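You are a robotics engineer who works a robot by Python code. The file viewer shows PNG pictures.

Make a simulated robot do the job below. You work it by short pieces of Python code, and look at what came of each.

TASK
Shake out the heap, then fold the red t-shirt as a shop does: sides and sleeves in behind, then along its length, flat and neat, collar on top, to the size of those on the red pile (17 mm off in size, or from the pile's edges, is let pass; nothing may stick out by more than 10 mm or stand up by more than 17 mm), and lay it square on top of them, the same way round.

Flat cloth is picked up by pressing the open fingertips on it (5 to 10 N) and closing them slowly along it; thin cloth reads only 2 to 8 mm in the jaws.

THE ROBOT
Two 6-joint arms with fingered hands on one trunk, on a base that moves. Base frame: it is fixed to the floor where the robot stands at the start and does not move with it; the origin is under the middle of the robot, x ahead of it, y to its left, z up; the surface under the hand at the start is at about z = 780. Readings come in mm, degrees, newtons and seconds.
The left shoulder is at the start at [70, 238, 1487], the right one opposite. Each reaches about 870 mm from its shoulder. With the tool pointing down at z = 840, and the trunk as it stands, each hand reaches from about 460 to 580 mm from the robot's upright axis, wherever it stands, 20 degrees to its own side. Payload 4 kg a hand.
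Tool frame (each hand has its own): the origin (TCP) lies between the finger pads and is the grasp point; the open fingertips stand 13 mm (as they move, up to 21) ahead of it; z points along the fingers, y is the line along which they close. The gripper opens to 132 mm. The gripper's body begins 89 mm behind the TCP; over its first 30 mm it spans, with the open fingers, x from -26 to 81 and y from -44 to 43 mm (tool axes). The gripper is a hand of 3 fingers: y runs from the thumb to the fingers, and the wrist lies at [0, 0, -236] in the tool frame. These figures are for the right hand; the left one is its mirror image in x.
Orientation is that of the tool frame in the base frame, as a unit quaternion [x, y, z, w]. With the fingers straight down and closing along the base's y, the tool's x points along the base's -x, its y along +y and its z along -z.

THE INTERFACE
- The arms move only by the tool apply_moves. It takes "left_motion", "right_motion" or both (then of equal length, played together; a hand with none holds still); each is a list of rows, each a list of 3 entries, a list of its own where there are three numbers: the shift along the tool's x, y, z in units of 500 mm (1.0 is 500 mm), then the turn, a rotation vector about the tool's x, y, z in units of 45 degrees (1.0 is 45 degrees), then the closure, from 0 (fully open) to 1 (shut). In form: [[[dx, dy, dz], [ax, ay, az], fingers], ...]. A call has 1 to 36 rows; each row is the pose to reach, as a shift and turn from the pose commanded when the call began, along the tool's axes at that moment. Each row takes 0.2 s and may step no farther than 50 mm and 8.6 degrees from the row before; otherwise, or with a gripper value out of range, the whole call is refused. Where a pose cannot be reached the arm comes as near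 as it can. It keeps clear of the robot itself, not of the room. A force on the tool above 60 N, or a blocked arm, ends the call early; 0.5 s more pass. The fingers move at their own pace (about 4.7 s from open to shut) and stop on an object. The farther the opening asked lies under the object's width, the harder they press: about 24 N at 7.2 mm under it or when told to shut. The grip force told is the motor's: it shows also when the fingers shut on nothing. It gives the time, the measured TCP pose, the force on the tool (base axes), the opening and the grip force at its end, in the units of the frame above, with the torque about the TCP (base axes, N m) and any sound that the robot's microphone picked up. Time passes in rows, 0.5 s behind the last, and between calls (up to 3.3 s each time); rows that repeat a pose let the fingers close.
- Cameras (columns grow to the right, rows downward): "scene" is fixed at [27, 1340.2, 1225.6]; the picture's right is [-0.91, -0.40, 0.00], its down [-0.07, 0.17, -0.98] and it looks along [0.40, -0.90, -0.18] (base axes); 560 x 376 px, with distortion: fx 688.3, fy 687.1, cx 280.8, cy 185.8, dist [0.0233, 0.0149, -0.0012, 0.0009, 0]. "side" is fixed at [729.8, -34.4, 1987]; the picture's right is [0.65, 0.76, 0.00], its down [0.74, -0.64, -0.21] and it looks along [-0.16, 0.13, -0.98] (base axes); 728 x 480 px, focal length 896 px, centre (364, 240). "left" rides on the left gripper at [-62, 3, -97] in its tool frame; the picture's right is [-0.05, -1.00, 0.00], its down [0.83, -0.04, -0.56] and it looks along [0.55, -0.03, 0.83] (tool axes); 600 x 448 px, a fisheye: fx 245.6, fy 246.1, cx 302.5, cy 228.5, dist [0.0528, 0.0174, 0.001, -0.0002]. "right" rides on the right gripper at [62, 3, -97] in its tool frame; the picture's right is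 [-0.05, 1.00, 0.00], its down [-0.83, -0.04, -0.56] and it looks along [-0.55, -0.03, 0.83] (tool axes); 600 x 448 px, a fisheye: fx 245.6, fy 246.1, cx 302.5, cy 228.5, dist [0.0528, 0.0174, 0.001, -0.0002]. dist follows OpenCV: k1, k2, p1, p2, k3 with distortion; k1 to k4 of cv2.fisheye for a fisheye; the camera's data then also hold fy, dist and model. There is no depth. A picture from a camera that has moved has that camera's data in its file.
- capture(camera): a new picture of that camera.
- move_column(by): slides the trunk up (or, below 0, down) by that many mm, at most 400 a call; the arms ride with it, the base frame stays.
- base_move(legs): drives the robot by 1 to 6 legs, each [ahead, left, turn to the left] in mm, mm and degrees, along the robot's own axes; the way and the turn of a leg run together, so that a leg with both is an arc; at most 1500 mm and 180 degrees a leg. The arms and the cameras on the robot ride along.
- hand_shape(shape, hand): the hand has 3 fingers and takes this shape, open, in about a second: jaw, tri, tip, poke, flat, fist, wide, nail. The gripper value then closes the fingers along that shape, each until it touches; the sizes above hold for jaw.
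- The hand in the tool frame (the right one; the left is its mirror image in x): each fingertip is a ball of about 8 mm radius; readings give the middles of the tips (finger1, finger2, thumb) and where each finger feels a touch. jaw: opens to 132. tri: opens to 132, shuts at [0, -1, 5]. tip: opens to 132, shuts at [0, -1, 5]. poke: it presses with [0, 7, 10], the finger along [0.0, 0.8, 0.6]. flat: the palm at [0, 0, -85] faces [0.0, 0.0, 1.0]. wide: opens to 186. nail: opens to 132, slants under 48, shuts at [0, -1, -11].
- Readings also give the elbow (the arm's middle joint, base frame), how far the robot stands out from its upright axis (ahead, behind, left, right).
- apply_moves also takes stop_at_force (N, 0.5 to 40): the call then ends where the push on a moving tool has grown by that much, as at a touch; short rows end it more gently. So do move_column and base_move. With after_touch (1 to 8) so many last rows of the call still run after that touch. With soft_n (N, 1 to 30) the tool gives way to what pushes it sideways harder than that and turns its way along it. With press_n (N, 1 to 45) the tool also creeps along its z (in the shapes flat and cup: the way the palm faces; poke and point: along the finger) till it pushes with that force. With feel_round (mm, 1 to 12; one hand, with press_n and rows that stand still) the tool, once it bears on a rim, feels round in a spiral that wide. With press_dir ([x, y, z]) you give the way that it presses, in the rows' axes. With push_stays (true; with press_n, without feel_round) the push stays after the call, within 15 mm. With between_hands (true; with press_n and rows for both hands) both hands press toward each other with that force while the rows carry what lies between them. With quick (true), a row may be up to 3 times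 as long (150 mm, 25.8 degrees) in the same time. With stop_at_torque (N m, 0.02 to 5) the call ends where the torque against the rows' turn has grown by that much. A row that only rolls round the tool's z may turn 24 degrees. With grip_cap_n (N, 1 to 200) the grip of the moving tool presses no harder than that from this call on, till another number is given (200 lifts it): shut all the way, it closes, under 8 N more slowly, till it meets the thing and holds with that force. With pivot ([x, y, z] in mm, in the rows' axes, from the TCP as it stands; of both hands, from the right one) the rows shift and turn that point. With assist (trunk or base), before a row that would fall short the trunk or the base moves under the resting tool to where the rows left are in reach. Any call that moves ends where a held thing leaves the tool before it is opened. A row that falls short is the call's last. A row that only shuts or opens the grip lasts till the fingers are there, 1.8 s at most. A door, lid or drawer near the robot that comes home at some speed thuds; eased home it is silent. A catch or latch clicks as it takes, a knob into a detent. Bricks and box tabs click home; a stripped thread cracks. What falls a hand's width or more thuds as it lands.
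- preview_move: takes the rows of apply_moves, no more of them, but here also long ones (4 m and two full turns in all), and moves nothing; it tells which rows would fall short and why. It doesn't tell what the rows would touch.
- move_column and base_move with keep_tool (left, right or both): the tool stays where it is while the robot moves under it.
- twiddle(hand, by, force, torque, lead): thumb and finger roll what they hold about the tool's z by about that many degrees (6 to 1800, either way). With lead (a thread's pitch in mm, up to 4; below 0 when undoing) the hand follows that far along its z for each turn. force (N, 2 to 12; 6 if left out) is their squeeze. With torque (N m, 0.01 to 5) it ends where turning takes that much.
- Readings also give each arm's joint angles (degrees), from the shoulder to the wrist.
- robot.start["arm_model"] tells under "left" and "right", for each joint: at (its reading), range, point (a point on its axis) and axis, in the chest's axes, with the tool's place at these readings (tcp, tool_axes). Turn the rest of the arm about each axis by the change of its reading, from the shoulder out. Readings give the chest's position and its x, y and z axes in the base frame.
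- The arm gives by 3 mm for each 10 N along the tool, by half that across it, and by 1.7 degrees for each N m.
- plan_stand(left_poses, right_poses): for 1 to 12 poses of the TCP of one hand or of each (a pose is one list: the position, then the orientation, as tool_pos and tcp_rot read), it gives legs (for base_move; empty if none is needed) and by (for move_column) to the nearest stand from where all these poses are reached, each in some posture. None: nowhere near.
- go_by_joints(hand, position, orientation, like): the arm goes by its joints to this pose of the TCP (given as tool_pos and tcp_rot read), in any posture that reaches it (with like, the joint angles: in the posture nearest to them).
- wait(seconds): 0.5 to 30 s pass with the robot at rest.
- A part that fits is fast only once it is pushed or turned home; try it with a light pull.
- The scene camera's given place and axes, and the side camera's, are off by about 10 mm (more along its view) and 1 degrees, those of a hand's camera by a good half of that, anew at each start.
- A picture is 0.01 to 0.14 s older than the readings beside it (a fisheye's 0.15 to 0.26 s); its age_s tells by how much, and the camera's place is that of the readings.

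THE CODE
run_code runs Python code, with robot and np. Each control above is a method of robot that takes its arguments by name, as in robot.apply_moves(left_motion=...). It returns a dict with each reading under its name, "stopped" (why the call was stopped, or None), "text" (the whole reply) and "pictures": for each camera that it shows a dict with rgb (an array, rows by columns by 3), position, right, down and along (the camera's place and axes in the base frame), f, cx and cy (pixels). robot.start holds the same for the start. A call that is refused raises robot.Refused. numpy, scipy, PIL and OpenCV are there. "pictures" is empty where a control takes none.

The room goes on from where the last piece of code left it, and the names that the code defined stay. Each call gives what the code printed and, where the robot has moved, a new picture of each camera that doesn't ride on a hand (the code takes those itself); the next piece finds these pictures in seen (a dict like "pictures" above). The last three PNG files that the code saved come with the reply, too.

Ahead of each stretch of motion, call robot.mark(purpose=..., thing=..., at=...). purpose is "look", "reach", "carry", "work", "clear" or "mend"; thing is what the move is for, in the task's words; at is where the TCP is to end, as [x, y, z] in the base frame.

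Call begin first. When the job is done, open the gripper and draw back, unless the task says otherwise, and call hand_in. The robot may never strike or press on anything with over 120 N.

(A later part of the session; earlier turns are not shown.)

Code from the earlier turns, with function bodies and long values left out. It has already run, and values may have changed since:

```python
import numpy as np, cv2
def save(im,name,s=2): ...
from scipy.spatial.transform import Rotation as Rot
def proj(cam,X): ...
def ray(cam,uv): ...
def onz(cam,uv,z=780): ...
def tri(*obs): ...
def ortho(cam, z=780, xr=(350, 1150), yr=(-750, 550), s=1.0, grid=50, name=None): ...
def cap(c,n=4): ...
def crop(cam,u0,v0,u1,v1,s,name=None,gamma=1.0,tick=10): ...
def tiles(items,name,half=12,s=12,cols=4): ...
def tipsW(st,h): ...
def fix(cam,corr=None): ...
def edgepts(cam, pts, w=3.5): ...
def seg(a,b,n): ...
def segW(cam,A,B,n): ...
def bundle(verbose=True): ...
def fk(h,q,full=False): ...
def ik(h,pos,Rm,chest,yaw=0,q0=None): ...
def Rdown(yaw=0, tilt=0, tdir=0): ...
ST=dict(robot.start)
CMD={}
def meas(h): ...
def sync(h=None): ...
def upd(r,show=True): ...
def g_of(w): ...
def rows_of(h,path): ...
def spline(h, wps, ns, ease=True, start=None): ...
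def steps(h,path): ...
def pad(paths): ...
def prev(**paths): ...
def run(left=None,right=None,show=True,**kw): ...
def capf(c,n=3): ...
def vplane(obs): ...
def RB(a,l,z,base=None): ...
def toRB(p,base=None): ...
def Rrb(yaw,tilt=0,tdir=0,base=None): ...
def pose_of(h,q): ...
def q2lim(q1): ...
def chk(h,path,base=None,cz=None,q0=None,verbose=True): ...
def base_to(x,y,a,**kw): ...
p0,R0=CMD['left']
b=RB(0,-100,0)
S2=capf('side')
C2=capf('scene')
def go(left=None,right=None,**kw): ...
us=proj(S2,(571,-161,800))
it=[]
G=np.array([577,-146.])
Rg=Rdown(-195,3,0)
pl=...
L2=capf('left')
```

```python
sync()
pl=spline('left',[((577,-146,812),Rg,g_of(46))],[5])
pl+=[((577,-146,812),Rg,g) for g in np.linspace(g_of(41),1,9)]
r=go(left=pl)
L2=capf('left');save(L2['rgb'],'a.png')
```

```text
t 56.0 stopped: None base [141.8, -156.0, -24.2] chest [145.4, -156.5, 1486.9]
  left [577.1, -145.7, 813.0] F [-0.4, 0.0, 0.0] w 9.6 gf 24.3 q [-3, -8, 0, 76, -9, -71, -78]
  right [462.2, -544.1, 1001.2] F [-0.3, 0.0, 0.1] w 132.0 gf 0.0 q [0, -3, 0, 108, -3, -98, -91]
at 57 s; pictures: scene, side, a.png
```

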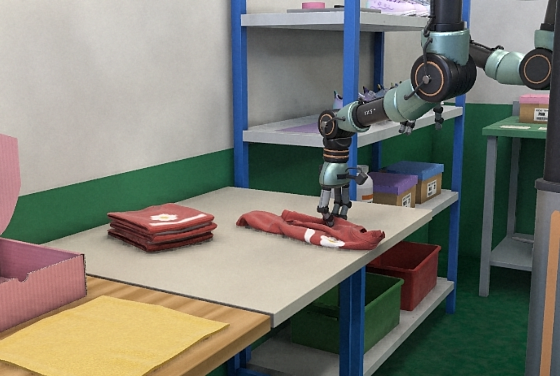

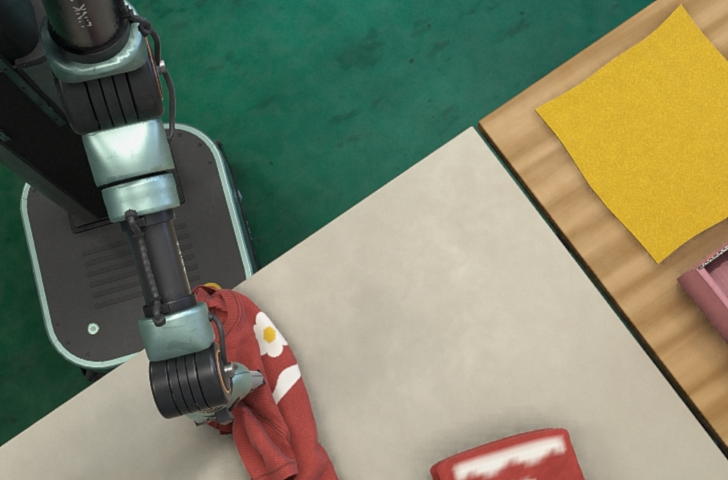

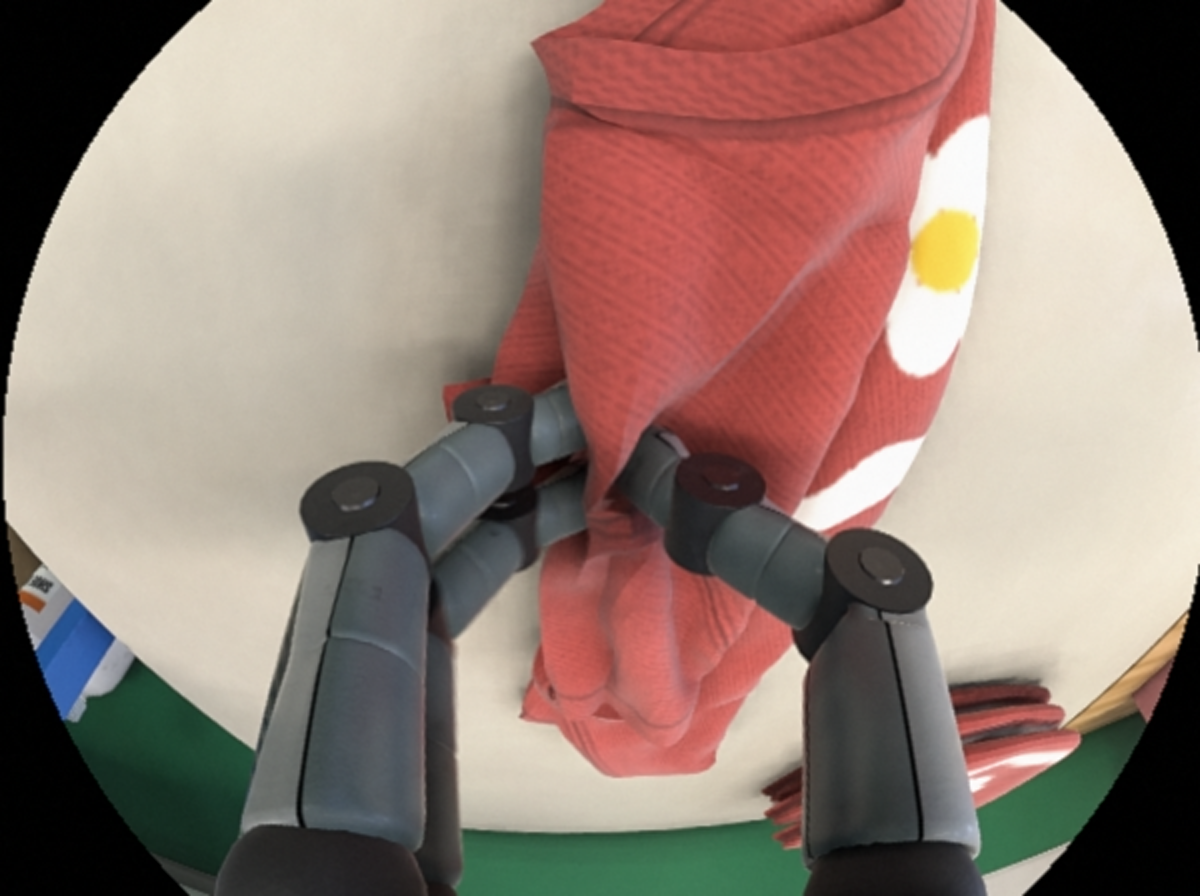

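```python
robot.mark(purpose='work',thing='red t-shirt (open it by the shoulder)',at=[560,5,870])
pl=spline('left',[((574,-125,865),Rrb(-160),1),((566,-65,890),Rrb(-130),1),((560,5,870),Rrb(-100),1)],[4,5,5])
chk('left',pl);print(steps('left',pl))
r=go(left=pl)
S2=capf('side');C2=capf('scene');L2=capf('left');save(L2['rgb'],'a.png');ortho(S2,z=790,xr=(420,780),yr=(-280,80),s=2.6,name='b.png');crop(C2,190,150,400,280,6,'c.png',gamma=.8)
```

```text
left maxerr 0.0 body margin 2.3 qmin [-17, -7, 0, 76, -9, -88, -78] qmax [-2, 15, 0, 100, 15, -71, -8]
(np.float64(17.8), np.float64(7.0))
t 60.8 stopped: None base [141.8, -156.0, -24.2] chest [145.3, -155.7, 1486.9]
  left [559.6, 5.4, 869.8] F [-0.3, 0.1, 0.0] w 6.5 gf 23.8 q [-17, 15, 0, 99, 15, -81, -7]
  right [462.3, -543.8, 1001.3] F [-0.3, -0.1, 0.1] w 132.0 gf 0.0 q [0, -3, 0, 108, -3, -98, -91]
at 61 s; pictures: scene, side, a.png, b.png, c.png
```

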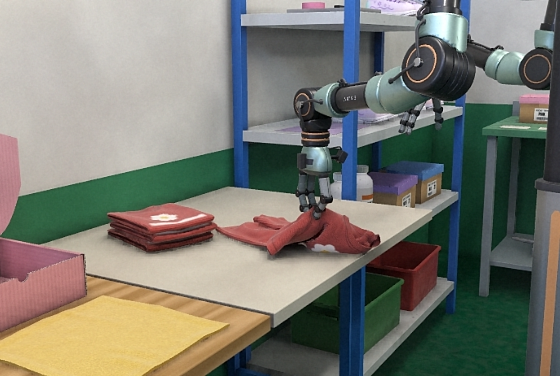

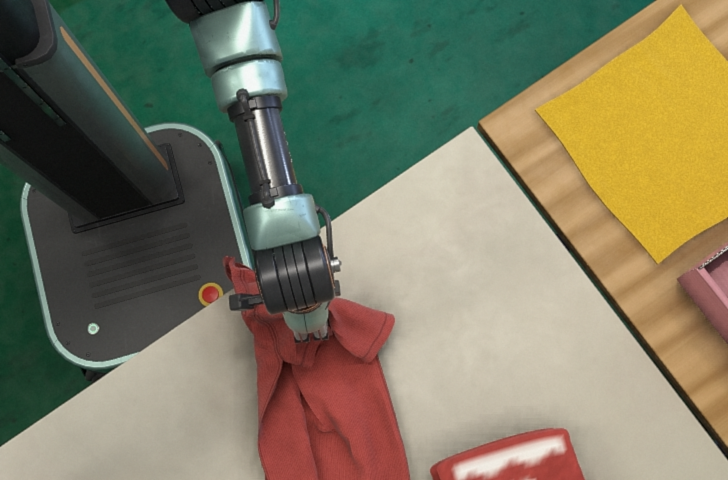

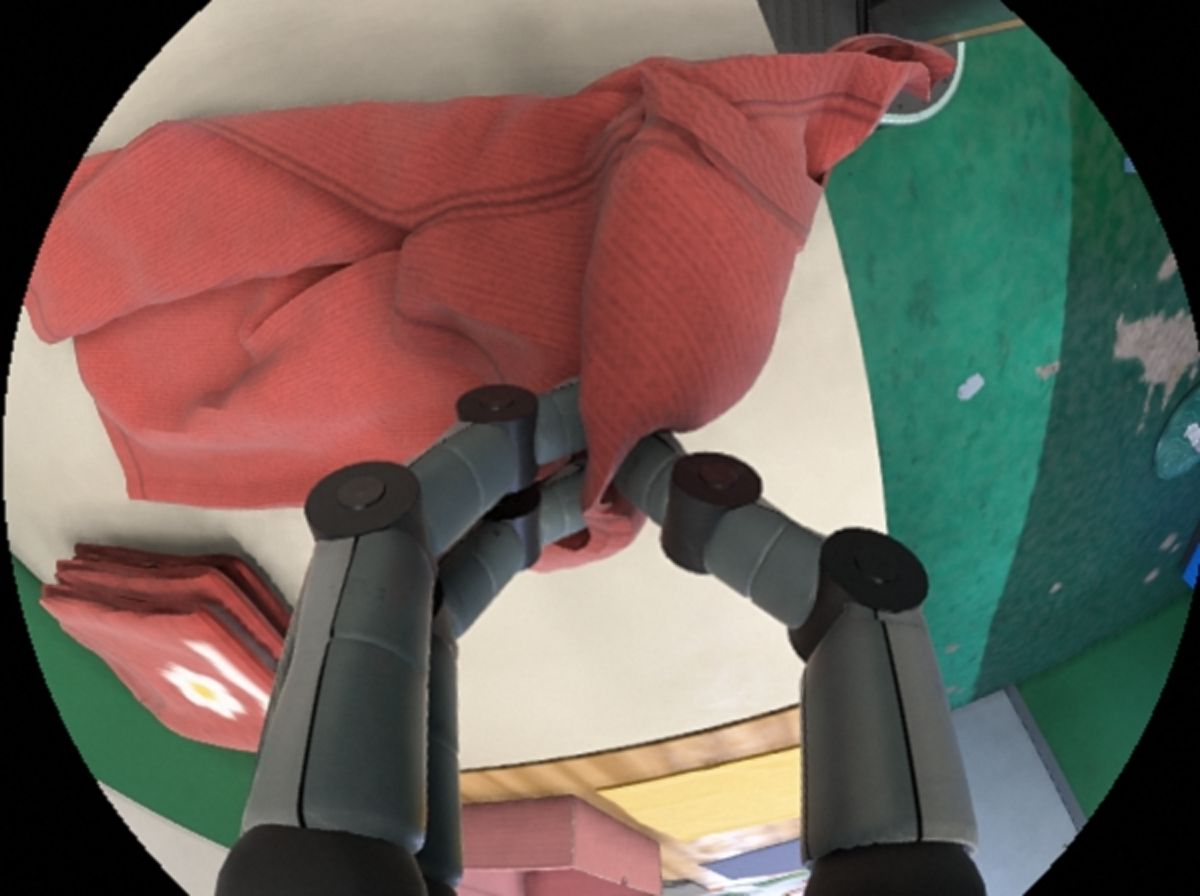

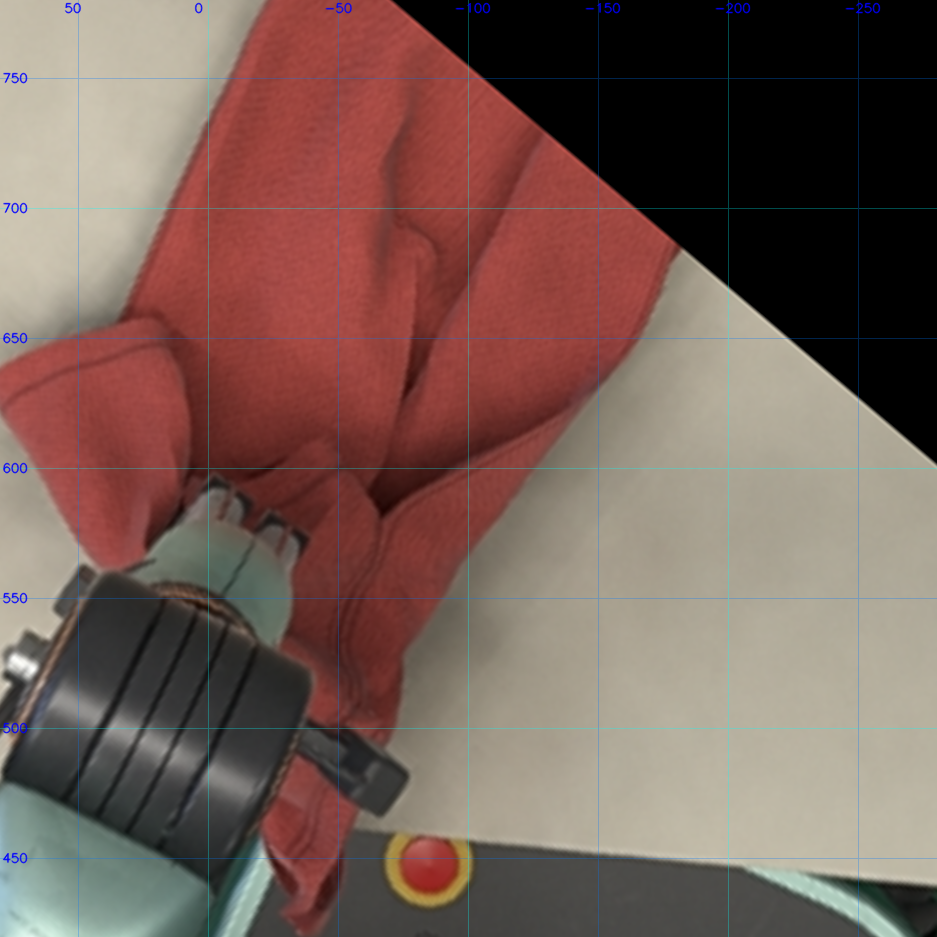

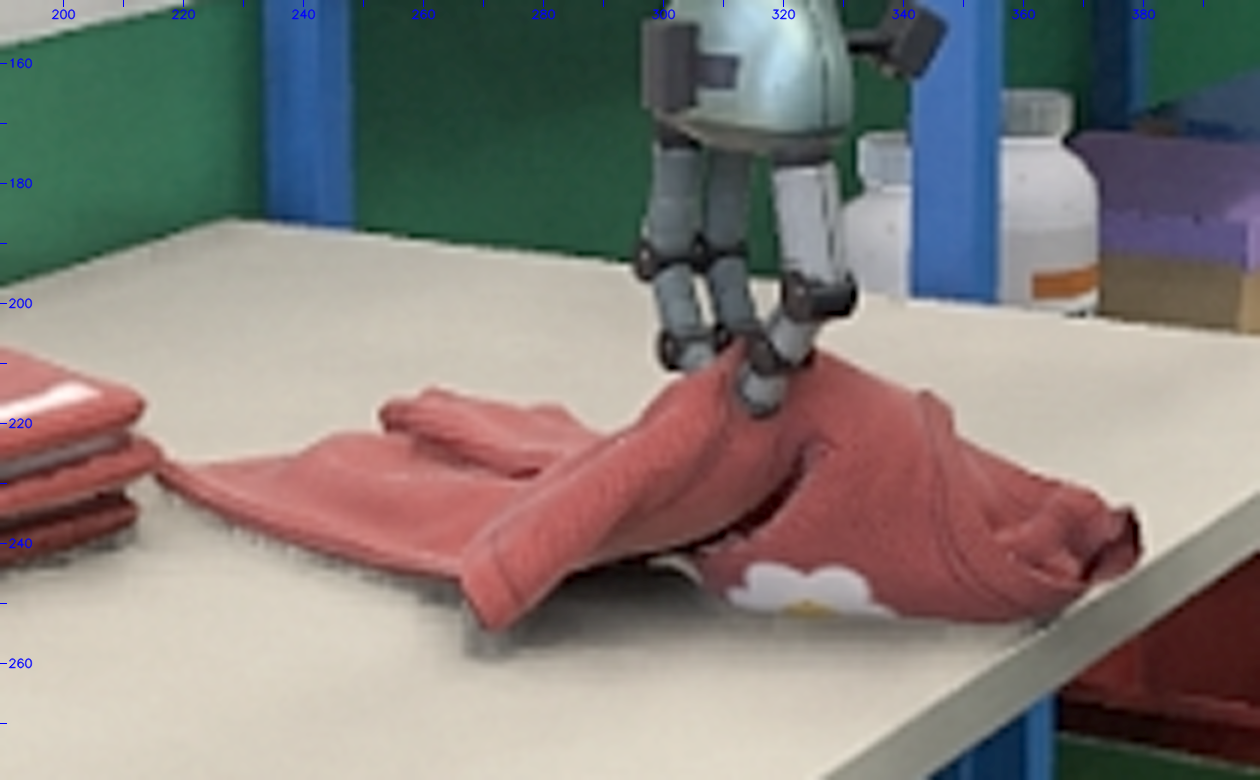

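```python
L2=capf('left',6);S2=capf('side',6);R2=capf('right',4)
crop(L2,180,100,380,300,6,'a.png',gamma=.7)
crop(S2,220,240,410,440,6,'b.png',gamma=.7)
save(R2['rgb'],'c.png')
print(ST['left_fingertips'])
```

```text
[[-12.2, 7.4, 3.5], [11.6, 7.6, 4.5], [-0.7, -6.4, 1.8]]
at 61 s; pictures: a.png, b.png, c.png
```

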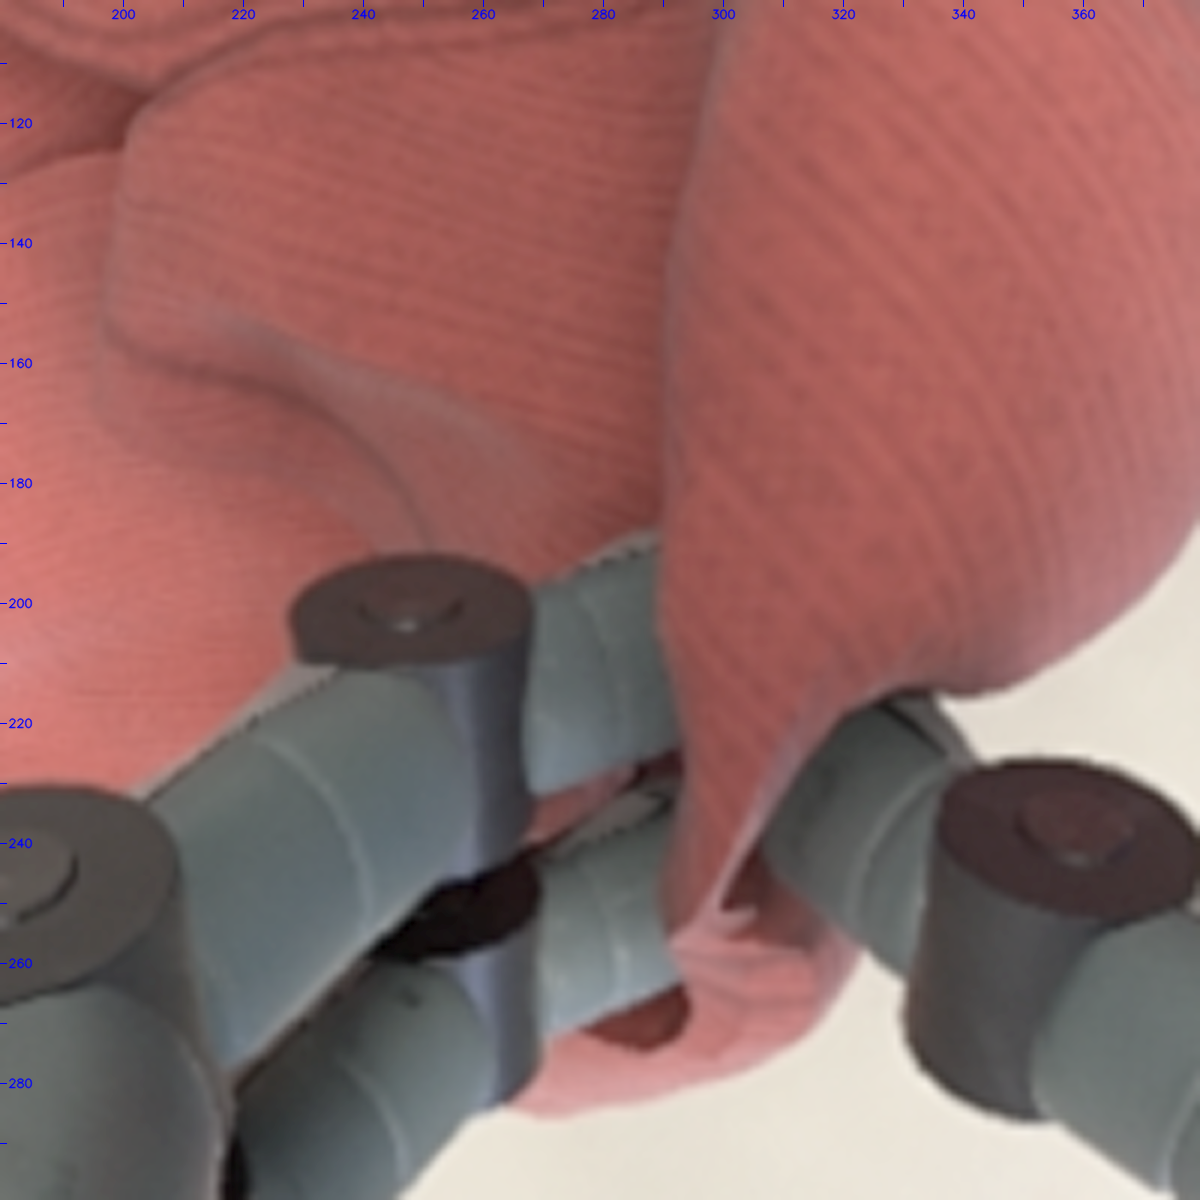

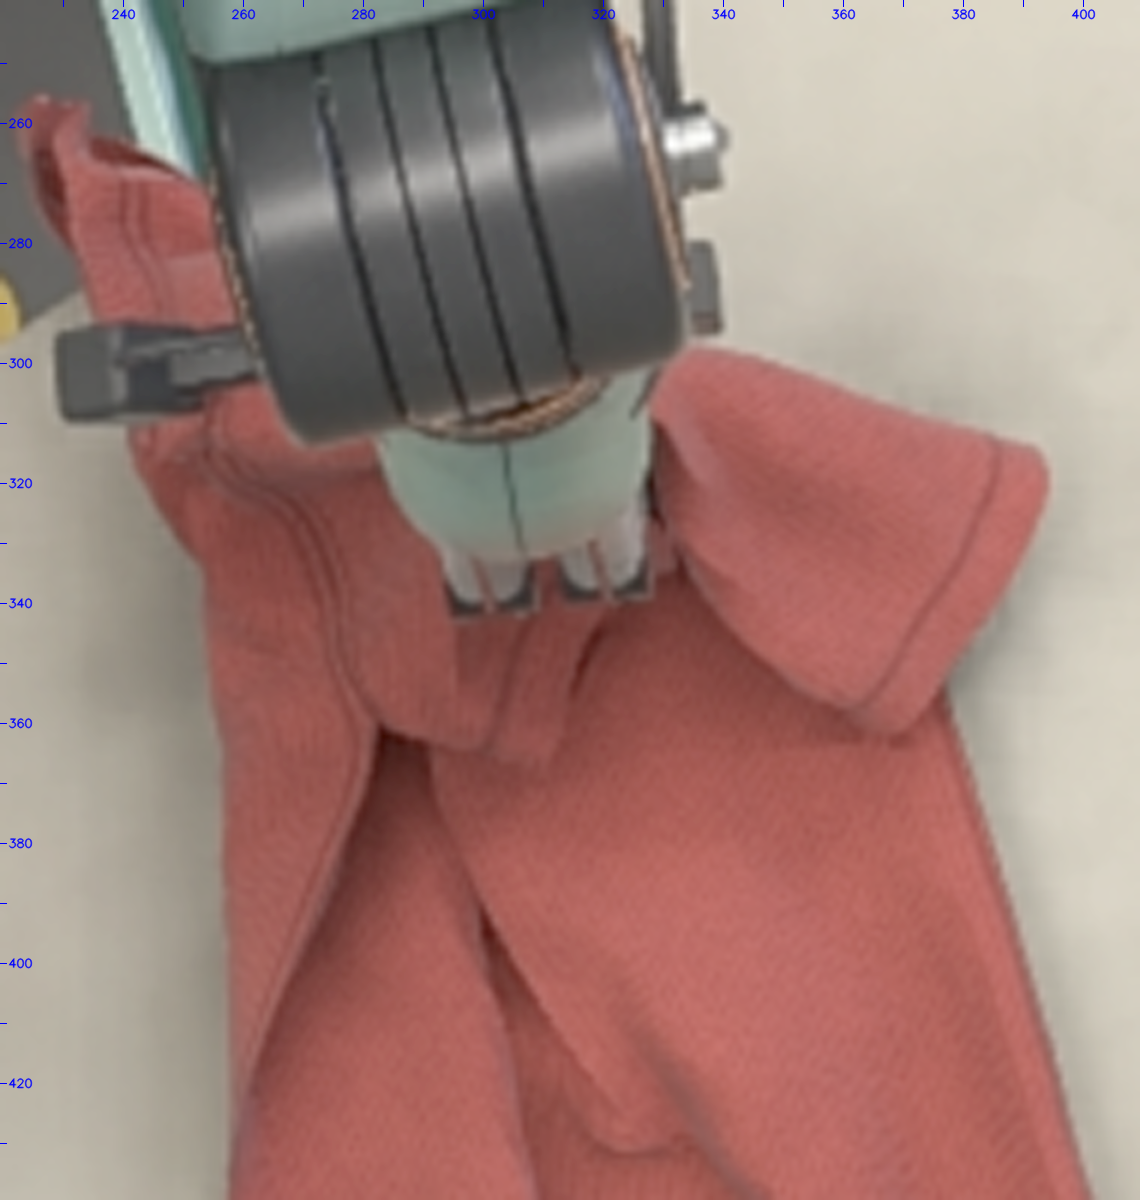

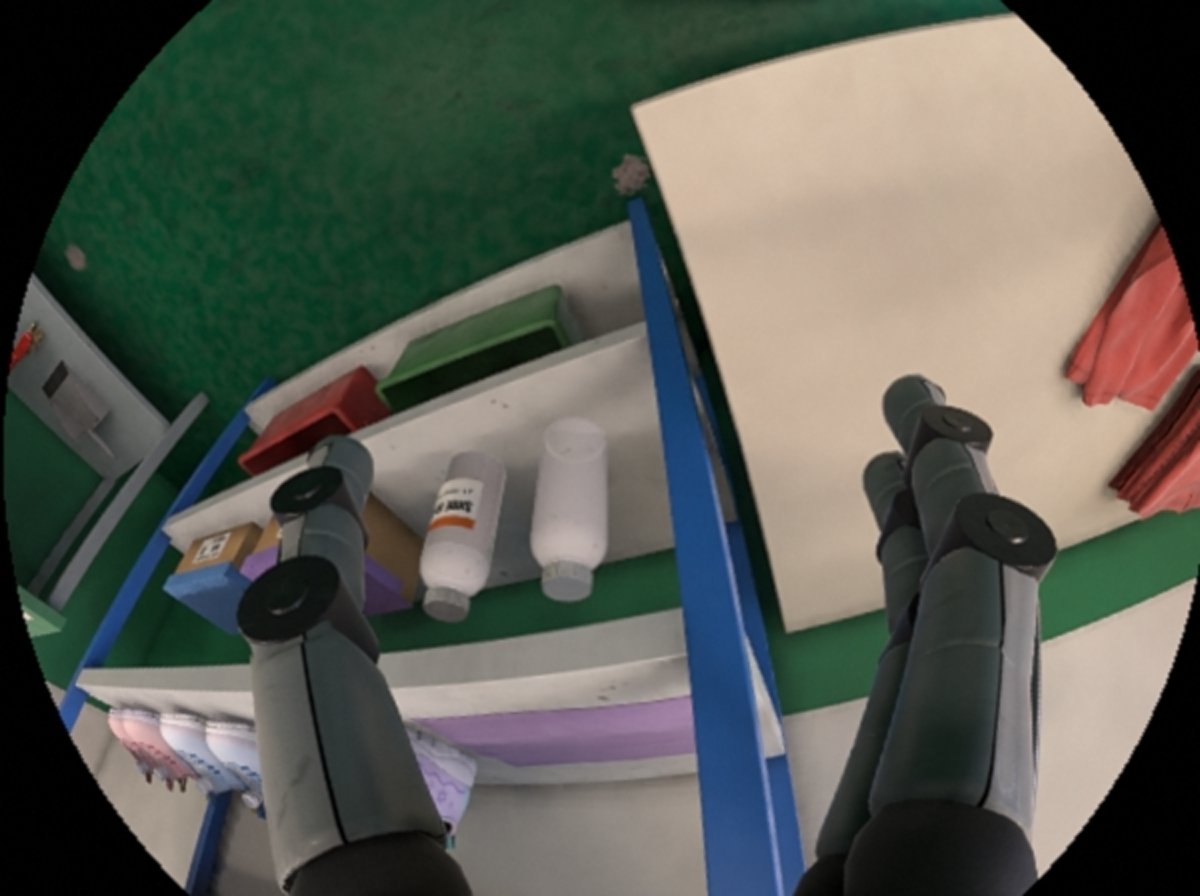

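```python
robot.mark(purpose='mend',thing='red t-shirt (free the caught sleeve)',at=[565,40,812])
Rr=Rrb(-110)
pl=spline('left',[((566,42,815),Rr,1)],[5])
pl+=[((566,42,815),Rr,g) for g in np.linspace(g_of(10),g_of(34),5)]
pl+=spline('left',[((566,50,870),Rr,g_of(46)),((545,85,915),Rrb(-100),g_of(46))],[4,4],start=pl[-1])
chk('left',pl);print(steps('left',pl))
r=go(left=pl)
S2=capf('side');C2=capf('scene');L2=capf('left');save(L2['rgb'],'a.png');ortho(S2,z=790,xr=(400,780),yr=(-230,150),s=2.6,name='b.png');crop(C2,190,150,400,280,6,'c.png',gamma=.8)
```

```text
left maxerr 0.0 body margin 25.3 qmin [-29, 16, 0, 85, 15, -80, -22] qmax [-15, 37, 0, 109, 33, -70, 2]
Traceback (most recent call last):
  File "code29", line 7, in <module>
    chk('left',pl);print(steps('left',pl))
                         ~~~~~^^^^^^^^^^^
  File "code10", line 37, in steps
    return max(np.linalg.norm(b[0]-a[0]) for a,b in zip(pp,pp[1:])).round(1),max(np.degrees(Rot.from_matrix(a[1].T@b[1]).magnitude()) for a,b in zip(pp,pp[1:])).round(1)
           ~~~^^^^^^^^^^^^^^^^^^^^^^^^^^^^^^^^^^^^^^^^^^^^^^^^^^^^^
  File "code10", line 37, in <genexpr>
    return max(np.linalg.norm(b[0]-a[0]) for a,b in zip(pp,pp[1:])).round(1),max(np.degrees(Rot.from_matrix(a[1].T@b[1]).magnitude()) for a,b in zip(pp,pp[1:])).round(1)
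                              ~~~~^~~~~
TypeError: unsupported operand type(s) for -: 'tuple' and 'tuple'
at 61 s; pictures: none, as the robot has not moved
```

```python
def steps(h,path):
    pp=[CMD[h]]+[(np.array(p,float),Rm) for p,Rm,g in path]
    return float(max(np.linalg.norm(b[0]-a[0]) for a,b in zip(pp,pp[1:])).round(1)),float(max(np.degrees(Rot.from_matrix(a[1].T@b[1]).magnitude()) for a,b in zip(pp,pp[1:])).round(1))
print(steps('left',pl))
r=go(left=pl)
S2=capf('side');C2=capf('scene');L2=capf('left');save(L2['rgb'],'a.png');ortho(S2,z=790,xr=(400,780),yr=(-230,150),s=2.6,name='b.png');crop(C2,190,150,400,280,6,'c.png',gamma=.8)
```

```text
(20.9, 3.3)
t 66.4 stopped: None base [141.8, -156.0, -24.2] chest [145.4, -155.1, 1486.9]
  left [545.2, 85.0, 915.3] F [0.1, 0.1, -0.2] w 44.2 gf 0.0 q [-30, 37, 0, 110, 33, -76, 2]
  right [462.7, -543.5, 1001.4] F [-0.3, 0.0, 0.2] w 132.0 gf 0.0 q [0, -3, 0, 108, -3, -98, -91]
at 66 s; pictures: scene, side, a.png, b.png, c.png
```

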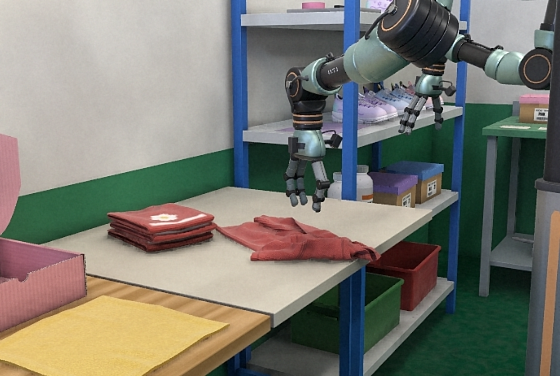

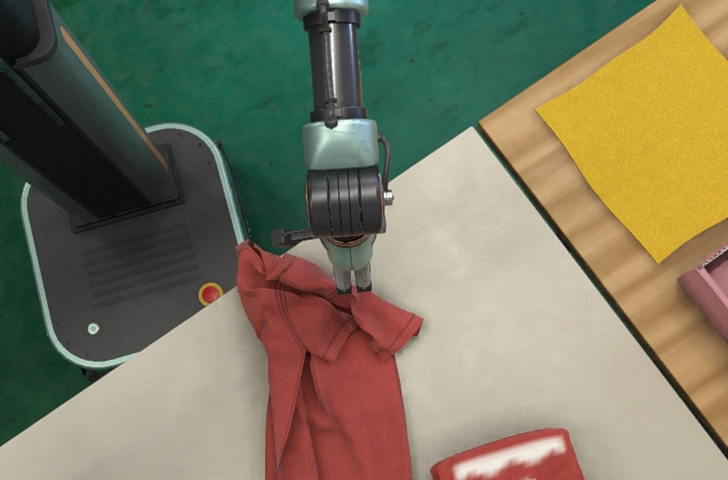

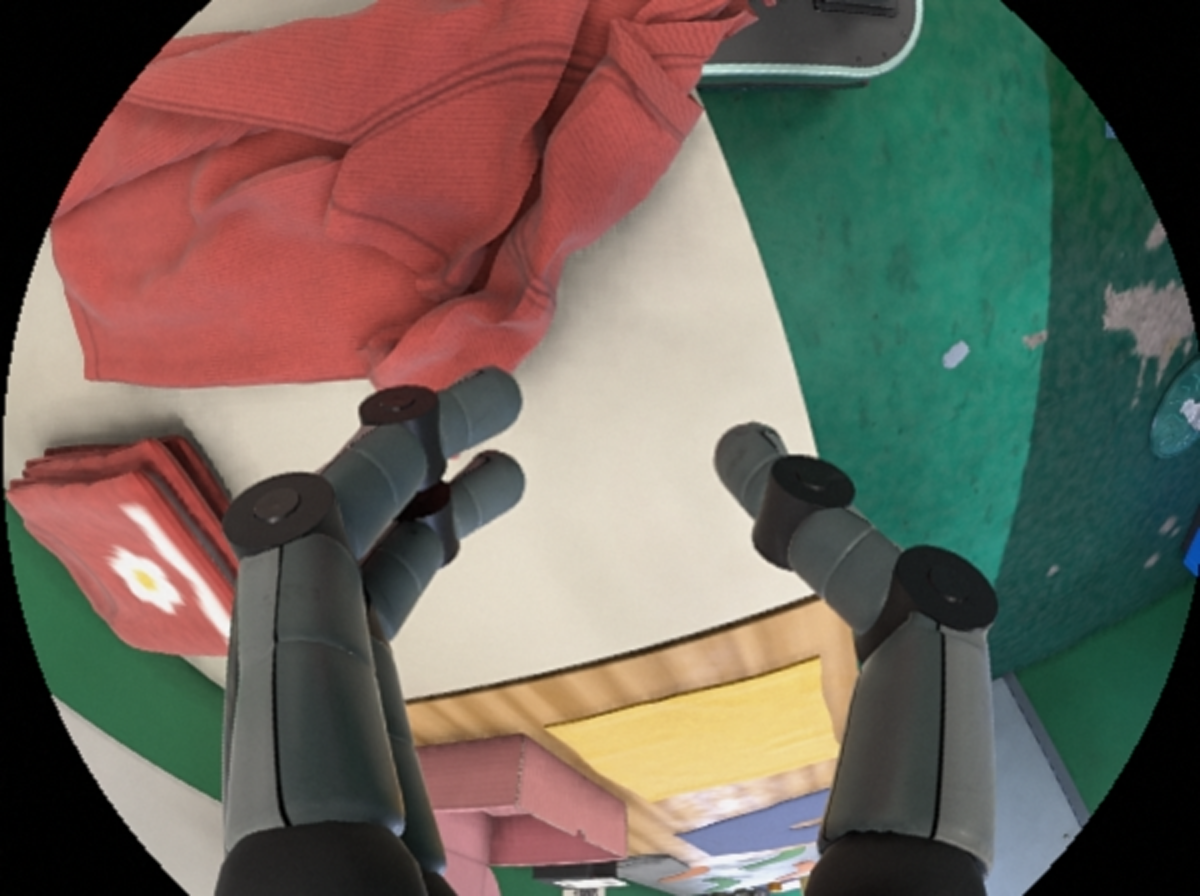

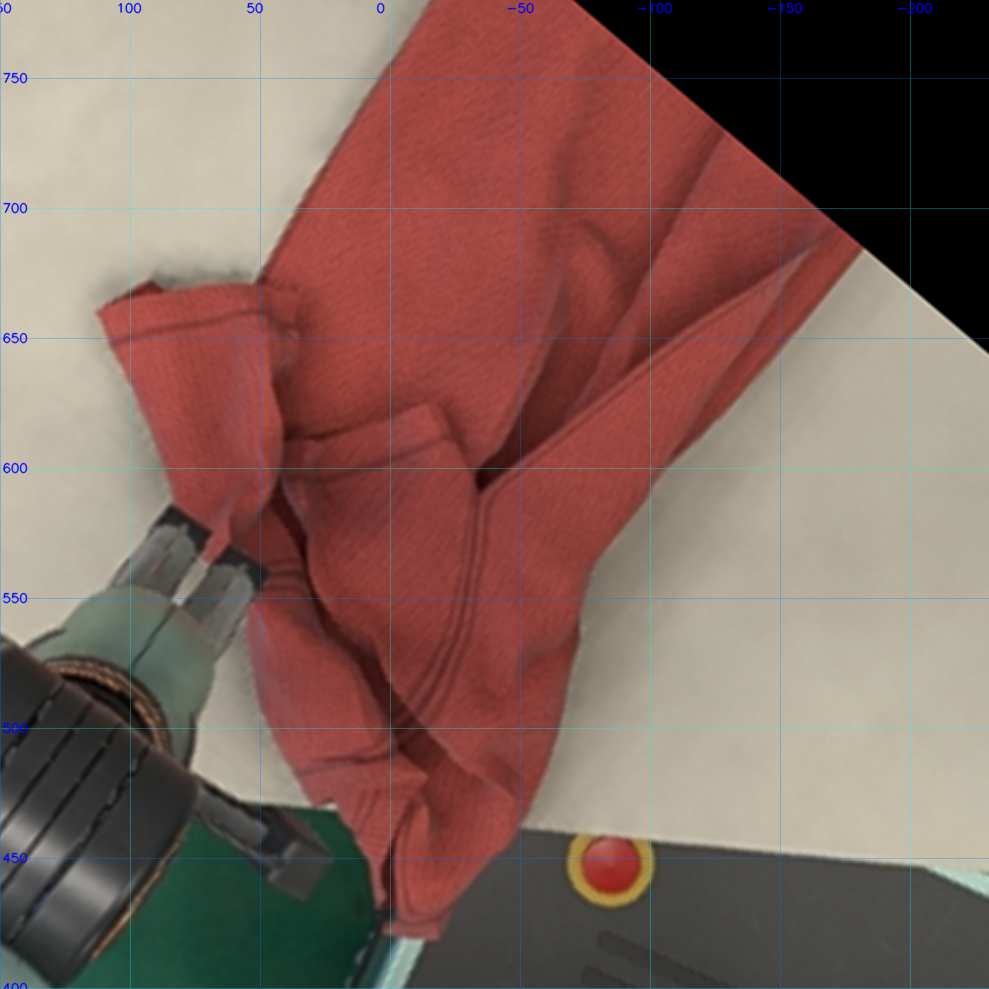

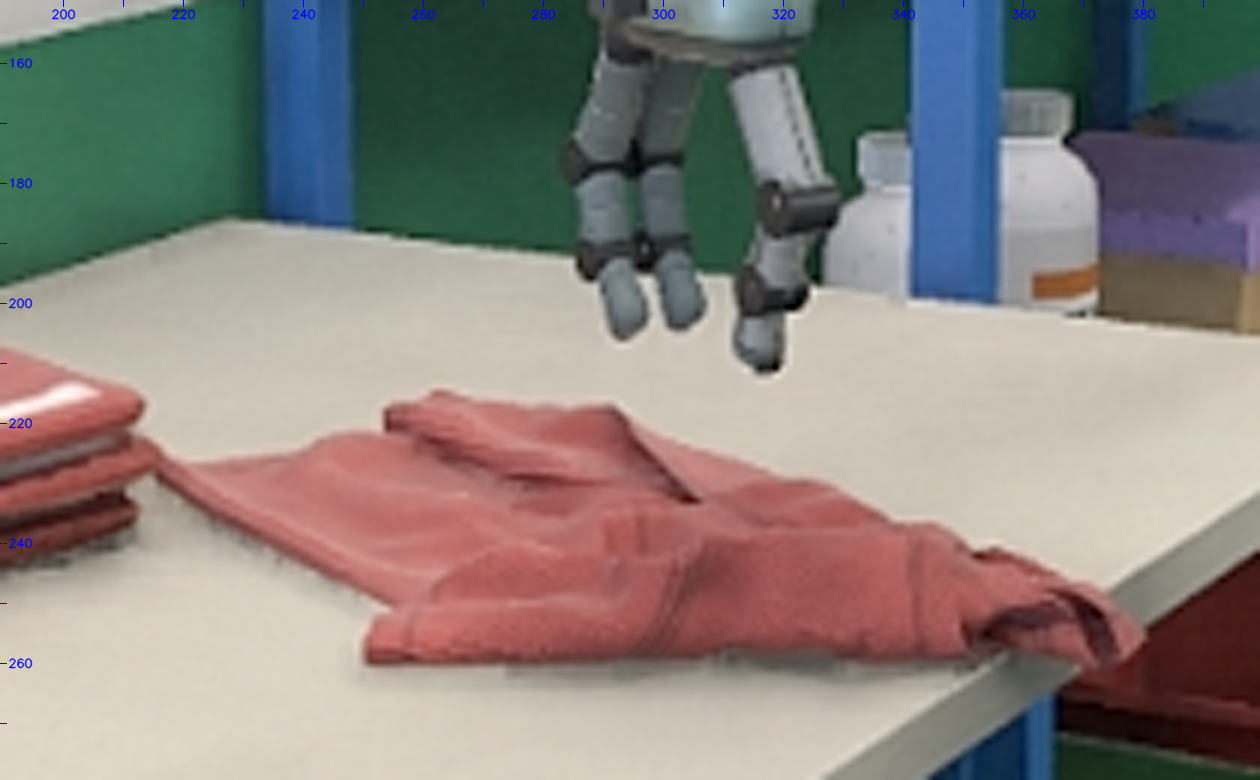

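```python
L2=capf('left',6);S2=capf('side',6);C2=capf('scene',6)
crop(L2,170,0,370,200,6,'a.png',gamma=.7)
crop(S2,240,235,430,375,6,'b.png',gamma=.7)
crop(C2,240,215,390,270,9,'c.png',gamma=.7)
```

```text
at 66 s; pictures: a.png, b.png, c.png
```

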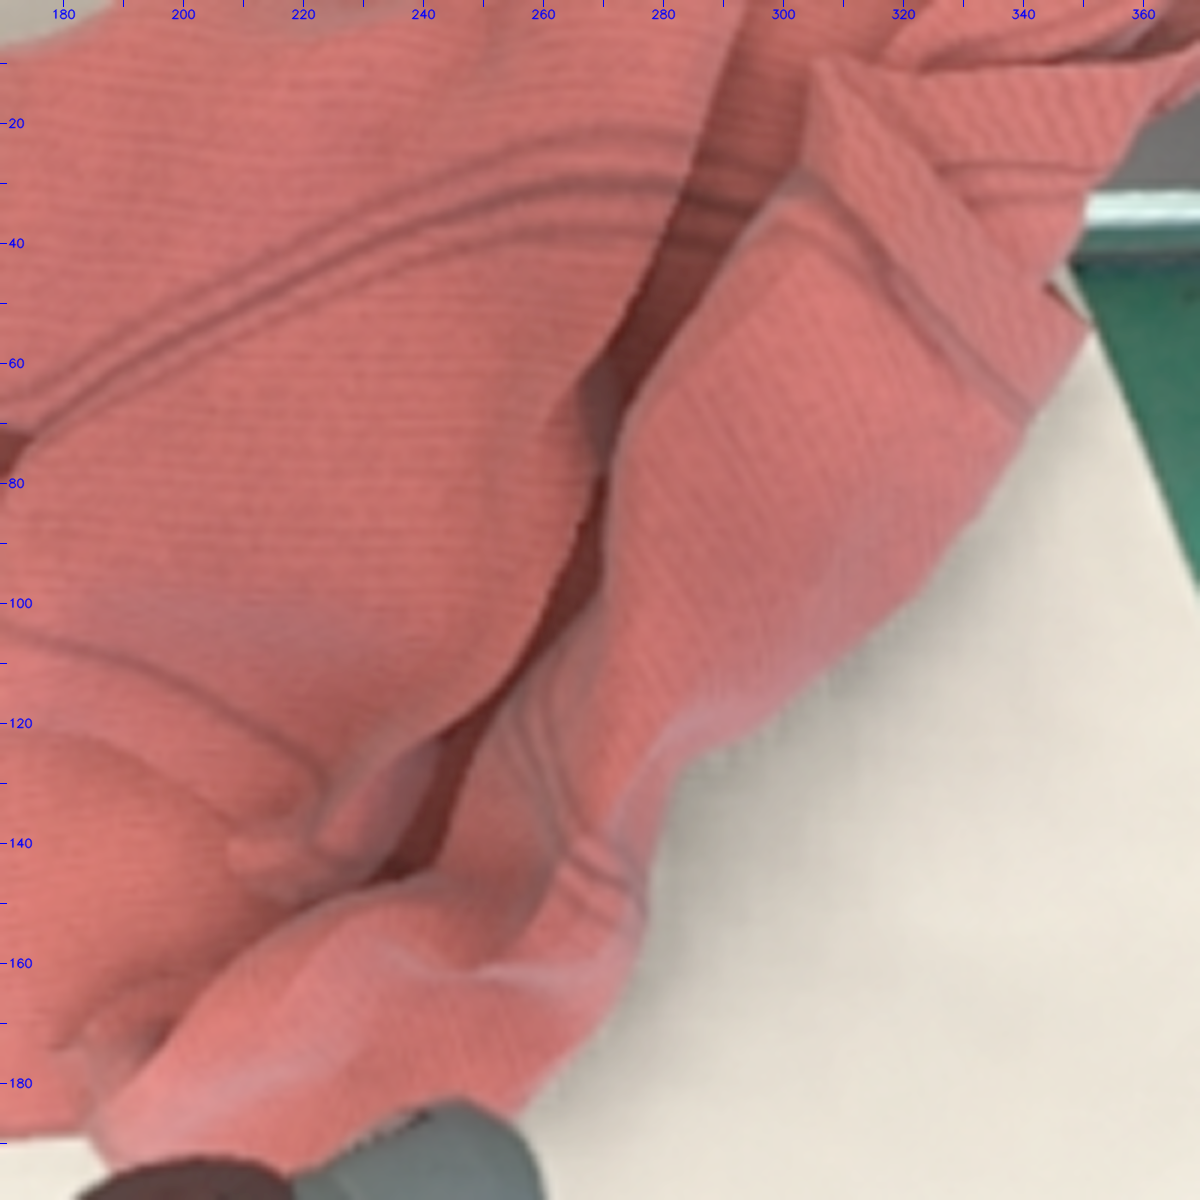

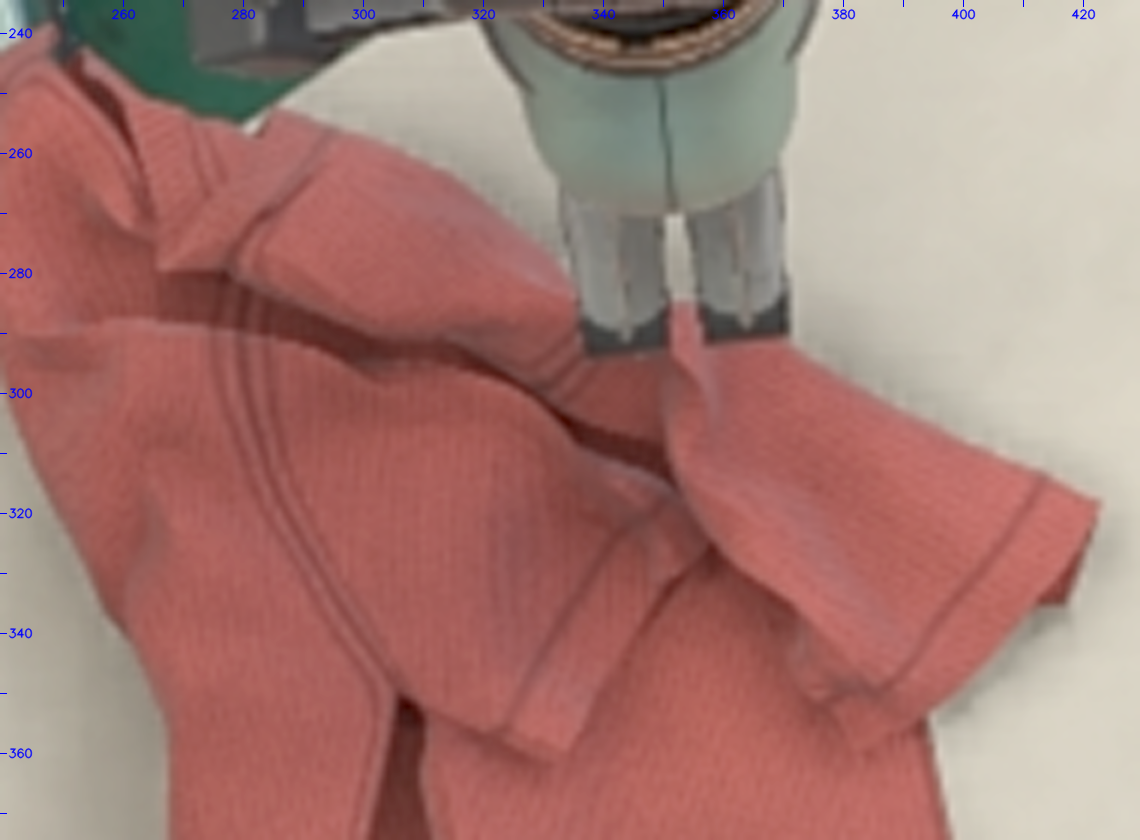

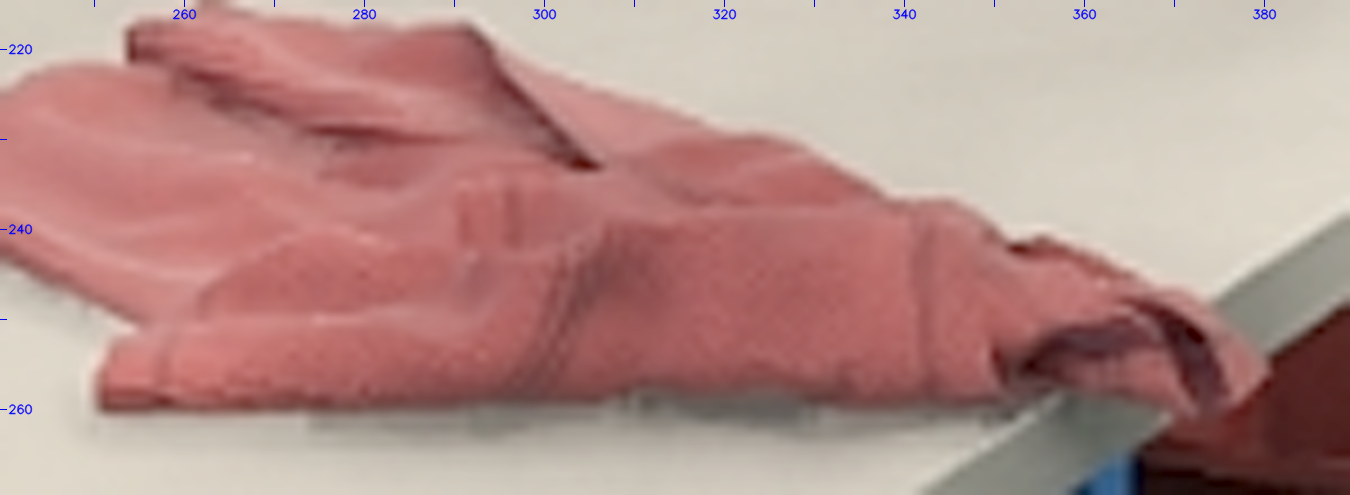

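```python
for nm,obs in {
 'ridge at seam':[(L2,(266,143)),(C2,(303,243))],
 'edge at seam':[(L2,(255,116)),(S2,(331,300))],
 'edge at seam b':[(L2,(255,116)),(S2,(331,300)),(C2,(308,239))],
 'collar seam top':[(L2,(303,30)),(S2,(279,279)),(C2,(342,237))],
 'other sleeve hem':[(L2,(222,140)),(S2,(349,318)),(C2,(296,235))],
 'other sleeve hem b':[(L2,(222,140)),(S2,(349,318))],
 'other seam at ridge':[(L2,(283,31)),(S2,(279,289))],
 'other armpit':[(L2,(175,73)),(S2,(306,350))],
 'other ridge':[(L2,(267,62)),(S2,(301,297))],
 'sleeve tip':[(S2,(422,318)),(C2,(251,255))],
 'seam bottom':[(L2,(276,150)),(C2,(298,255))],
 }.items():
    X,e=tri(*obs);print(nm,X.round(1),e)
```

```text
ridge at seam [565.1  55.1 817.2] [0.4 0.4]
edge at seam [562.7  33.4 805.1] [0.7 0.7]
edge at seam b [562.5  32.9 819.5] [3.1 2.2 1.2]
collar seam top [498.3  -1.2 823.4] [1.  0.7 0.3]
other sleeve hem [593.7  33.7 824.4] [3.1 5.5 3.1]
other sleeve hem b [597.   34.9 808.2] [1.6 1.6]
other seam at ridge [508.5  -9.4 816.7] [0.4 0.4]
other armpit [593.3 -33.6 813.9] [0.3 0.3]
other ridge [532.3   4.2 805.8] [2.3 2.3]
sleeve tip [659.7 111.9 795.2] [0.4 0.4]
seam bottom [568.8  69.1 793.7] [2.2 2.2]
at 66 s; pictures: none, as the robot has not moved
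```

```python
robot.mark(purpose='reach',thing='red t-shirt (left-hand shoulder)',at=[564,58,811])
Rg=Rdown(-158,14,-68); G=np.array([564,58,811.])
pl=spline('left',[(G-Rg[:,2]*45,Rg,g_of(26)),(G,Rg,g_of(26))],[6,5])
chk('left',pl);print(steps('left',pl))
print((G+Rg@np.array([[-12,21,4.5],[12,21,4.5],[0,-22,3.5]]).T.swapaxes(0,1).T.T.T if False else G+np.array([[-12,21,4.5],[12,21,4.5],[0,-22,3.5]])@Rg.T).round())
r=go(left=pl)
L2=capf('left');save(L2['rgb'],'a.png')
```

```text
left maxerr 0.0 body margin 35.8 qmin [-29, 26, 0, 84, 33, -75, -54] qmax [-22, 37, 0, 108, 43, -53, -1]
(13.6, 7.4)
[[561.  34. 812.]
 [583.  43. 812.]
 [556.  77. 802.]]
t 68.9 stopped: None base [141.8, -156.0, -24.2] chest [145.1, -155.3, 1486.9]
  left [564.0, 58.2, 810.8] F [-1.0, 0.0, 0.1] w 25.2 gf 0.0 q [-23, 26, 0, 84, 40, -53, -53]
  right [462.3, -543.4, 1001.5] F [-0.2, 0.0, 0.2] w 132.0 gf 0.0 q [0, -3, 0, 108, -3, -98, -91]
at 69 s; pictures: scene, side, a.png
```

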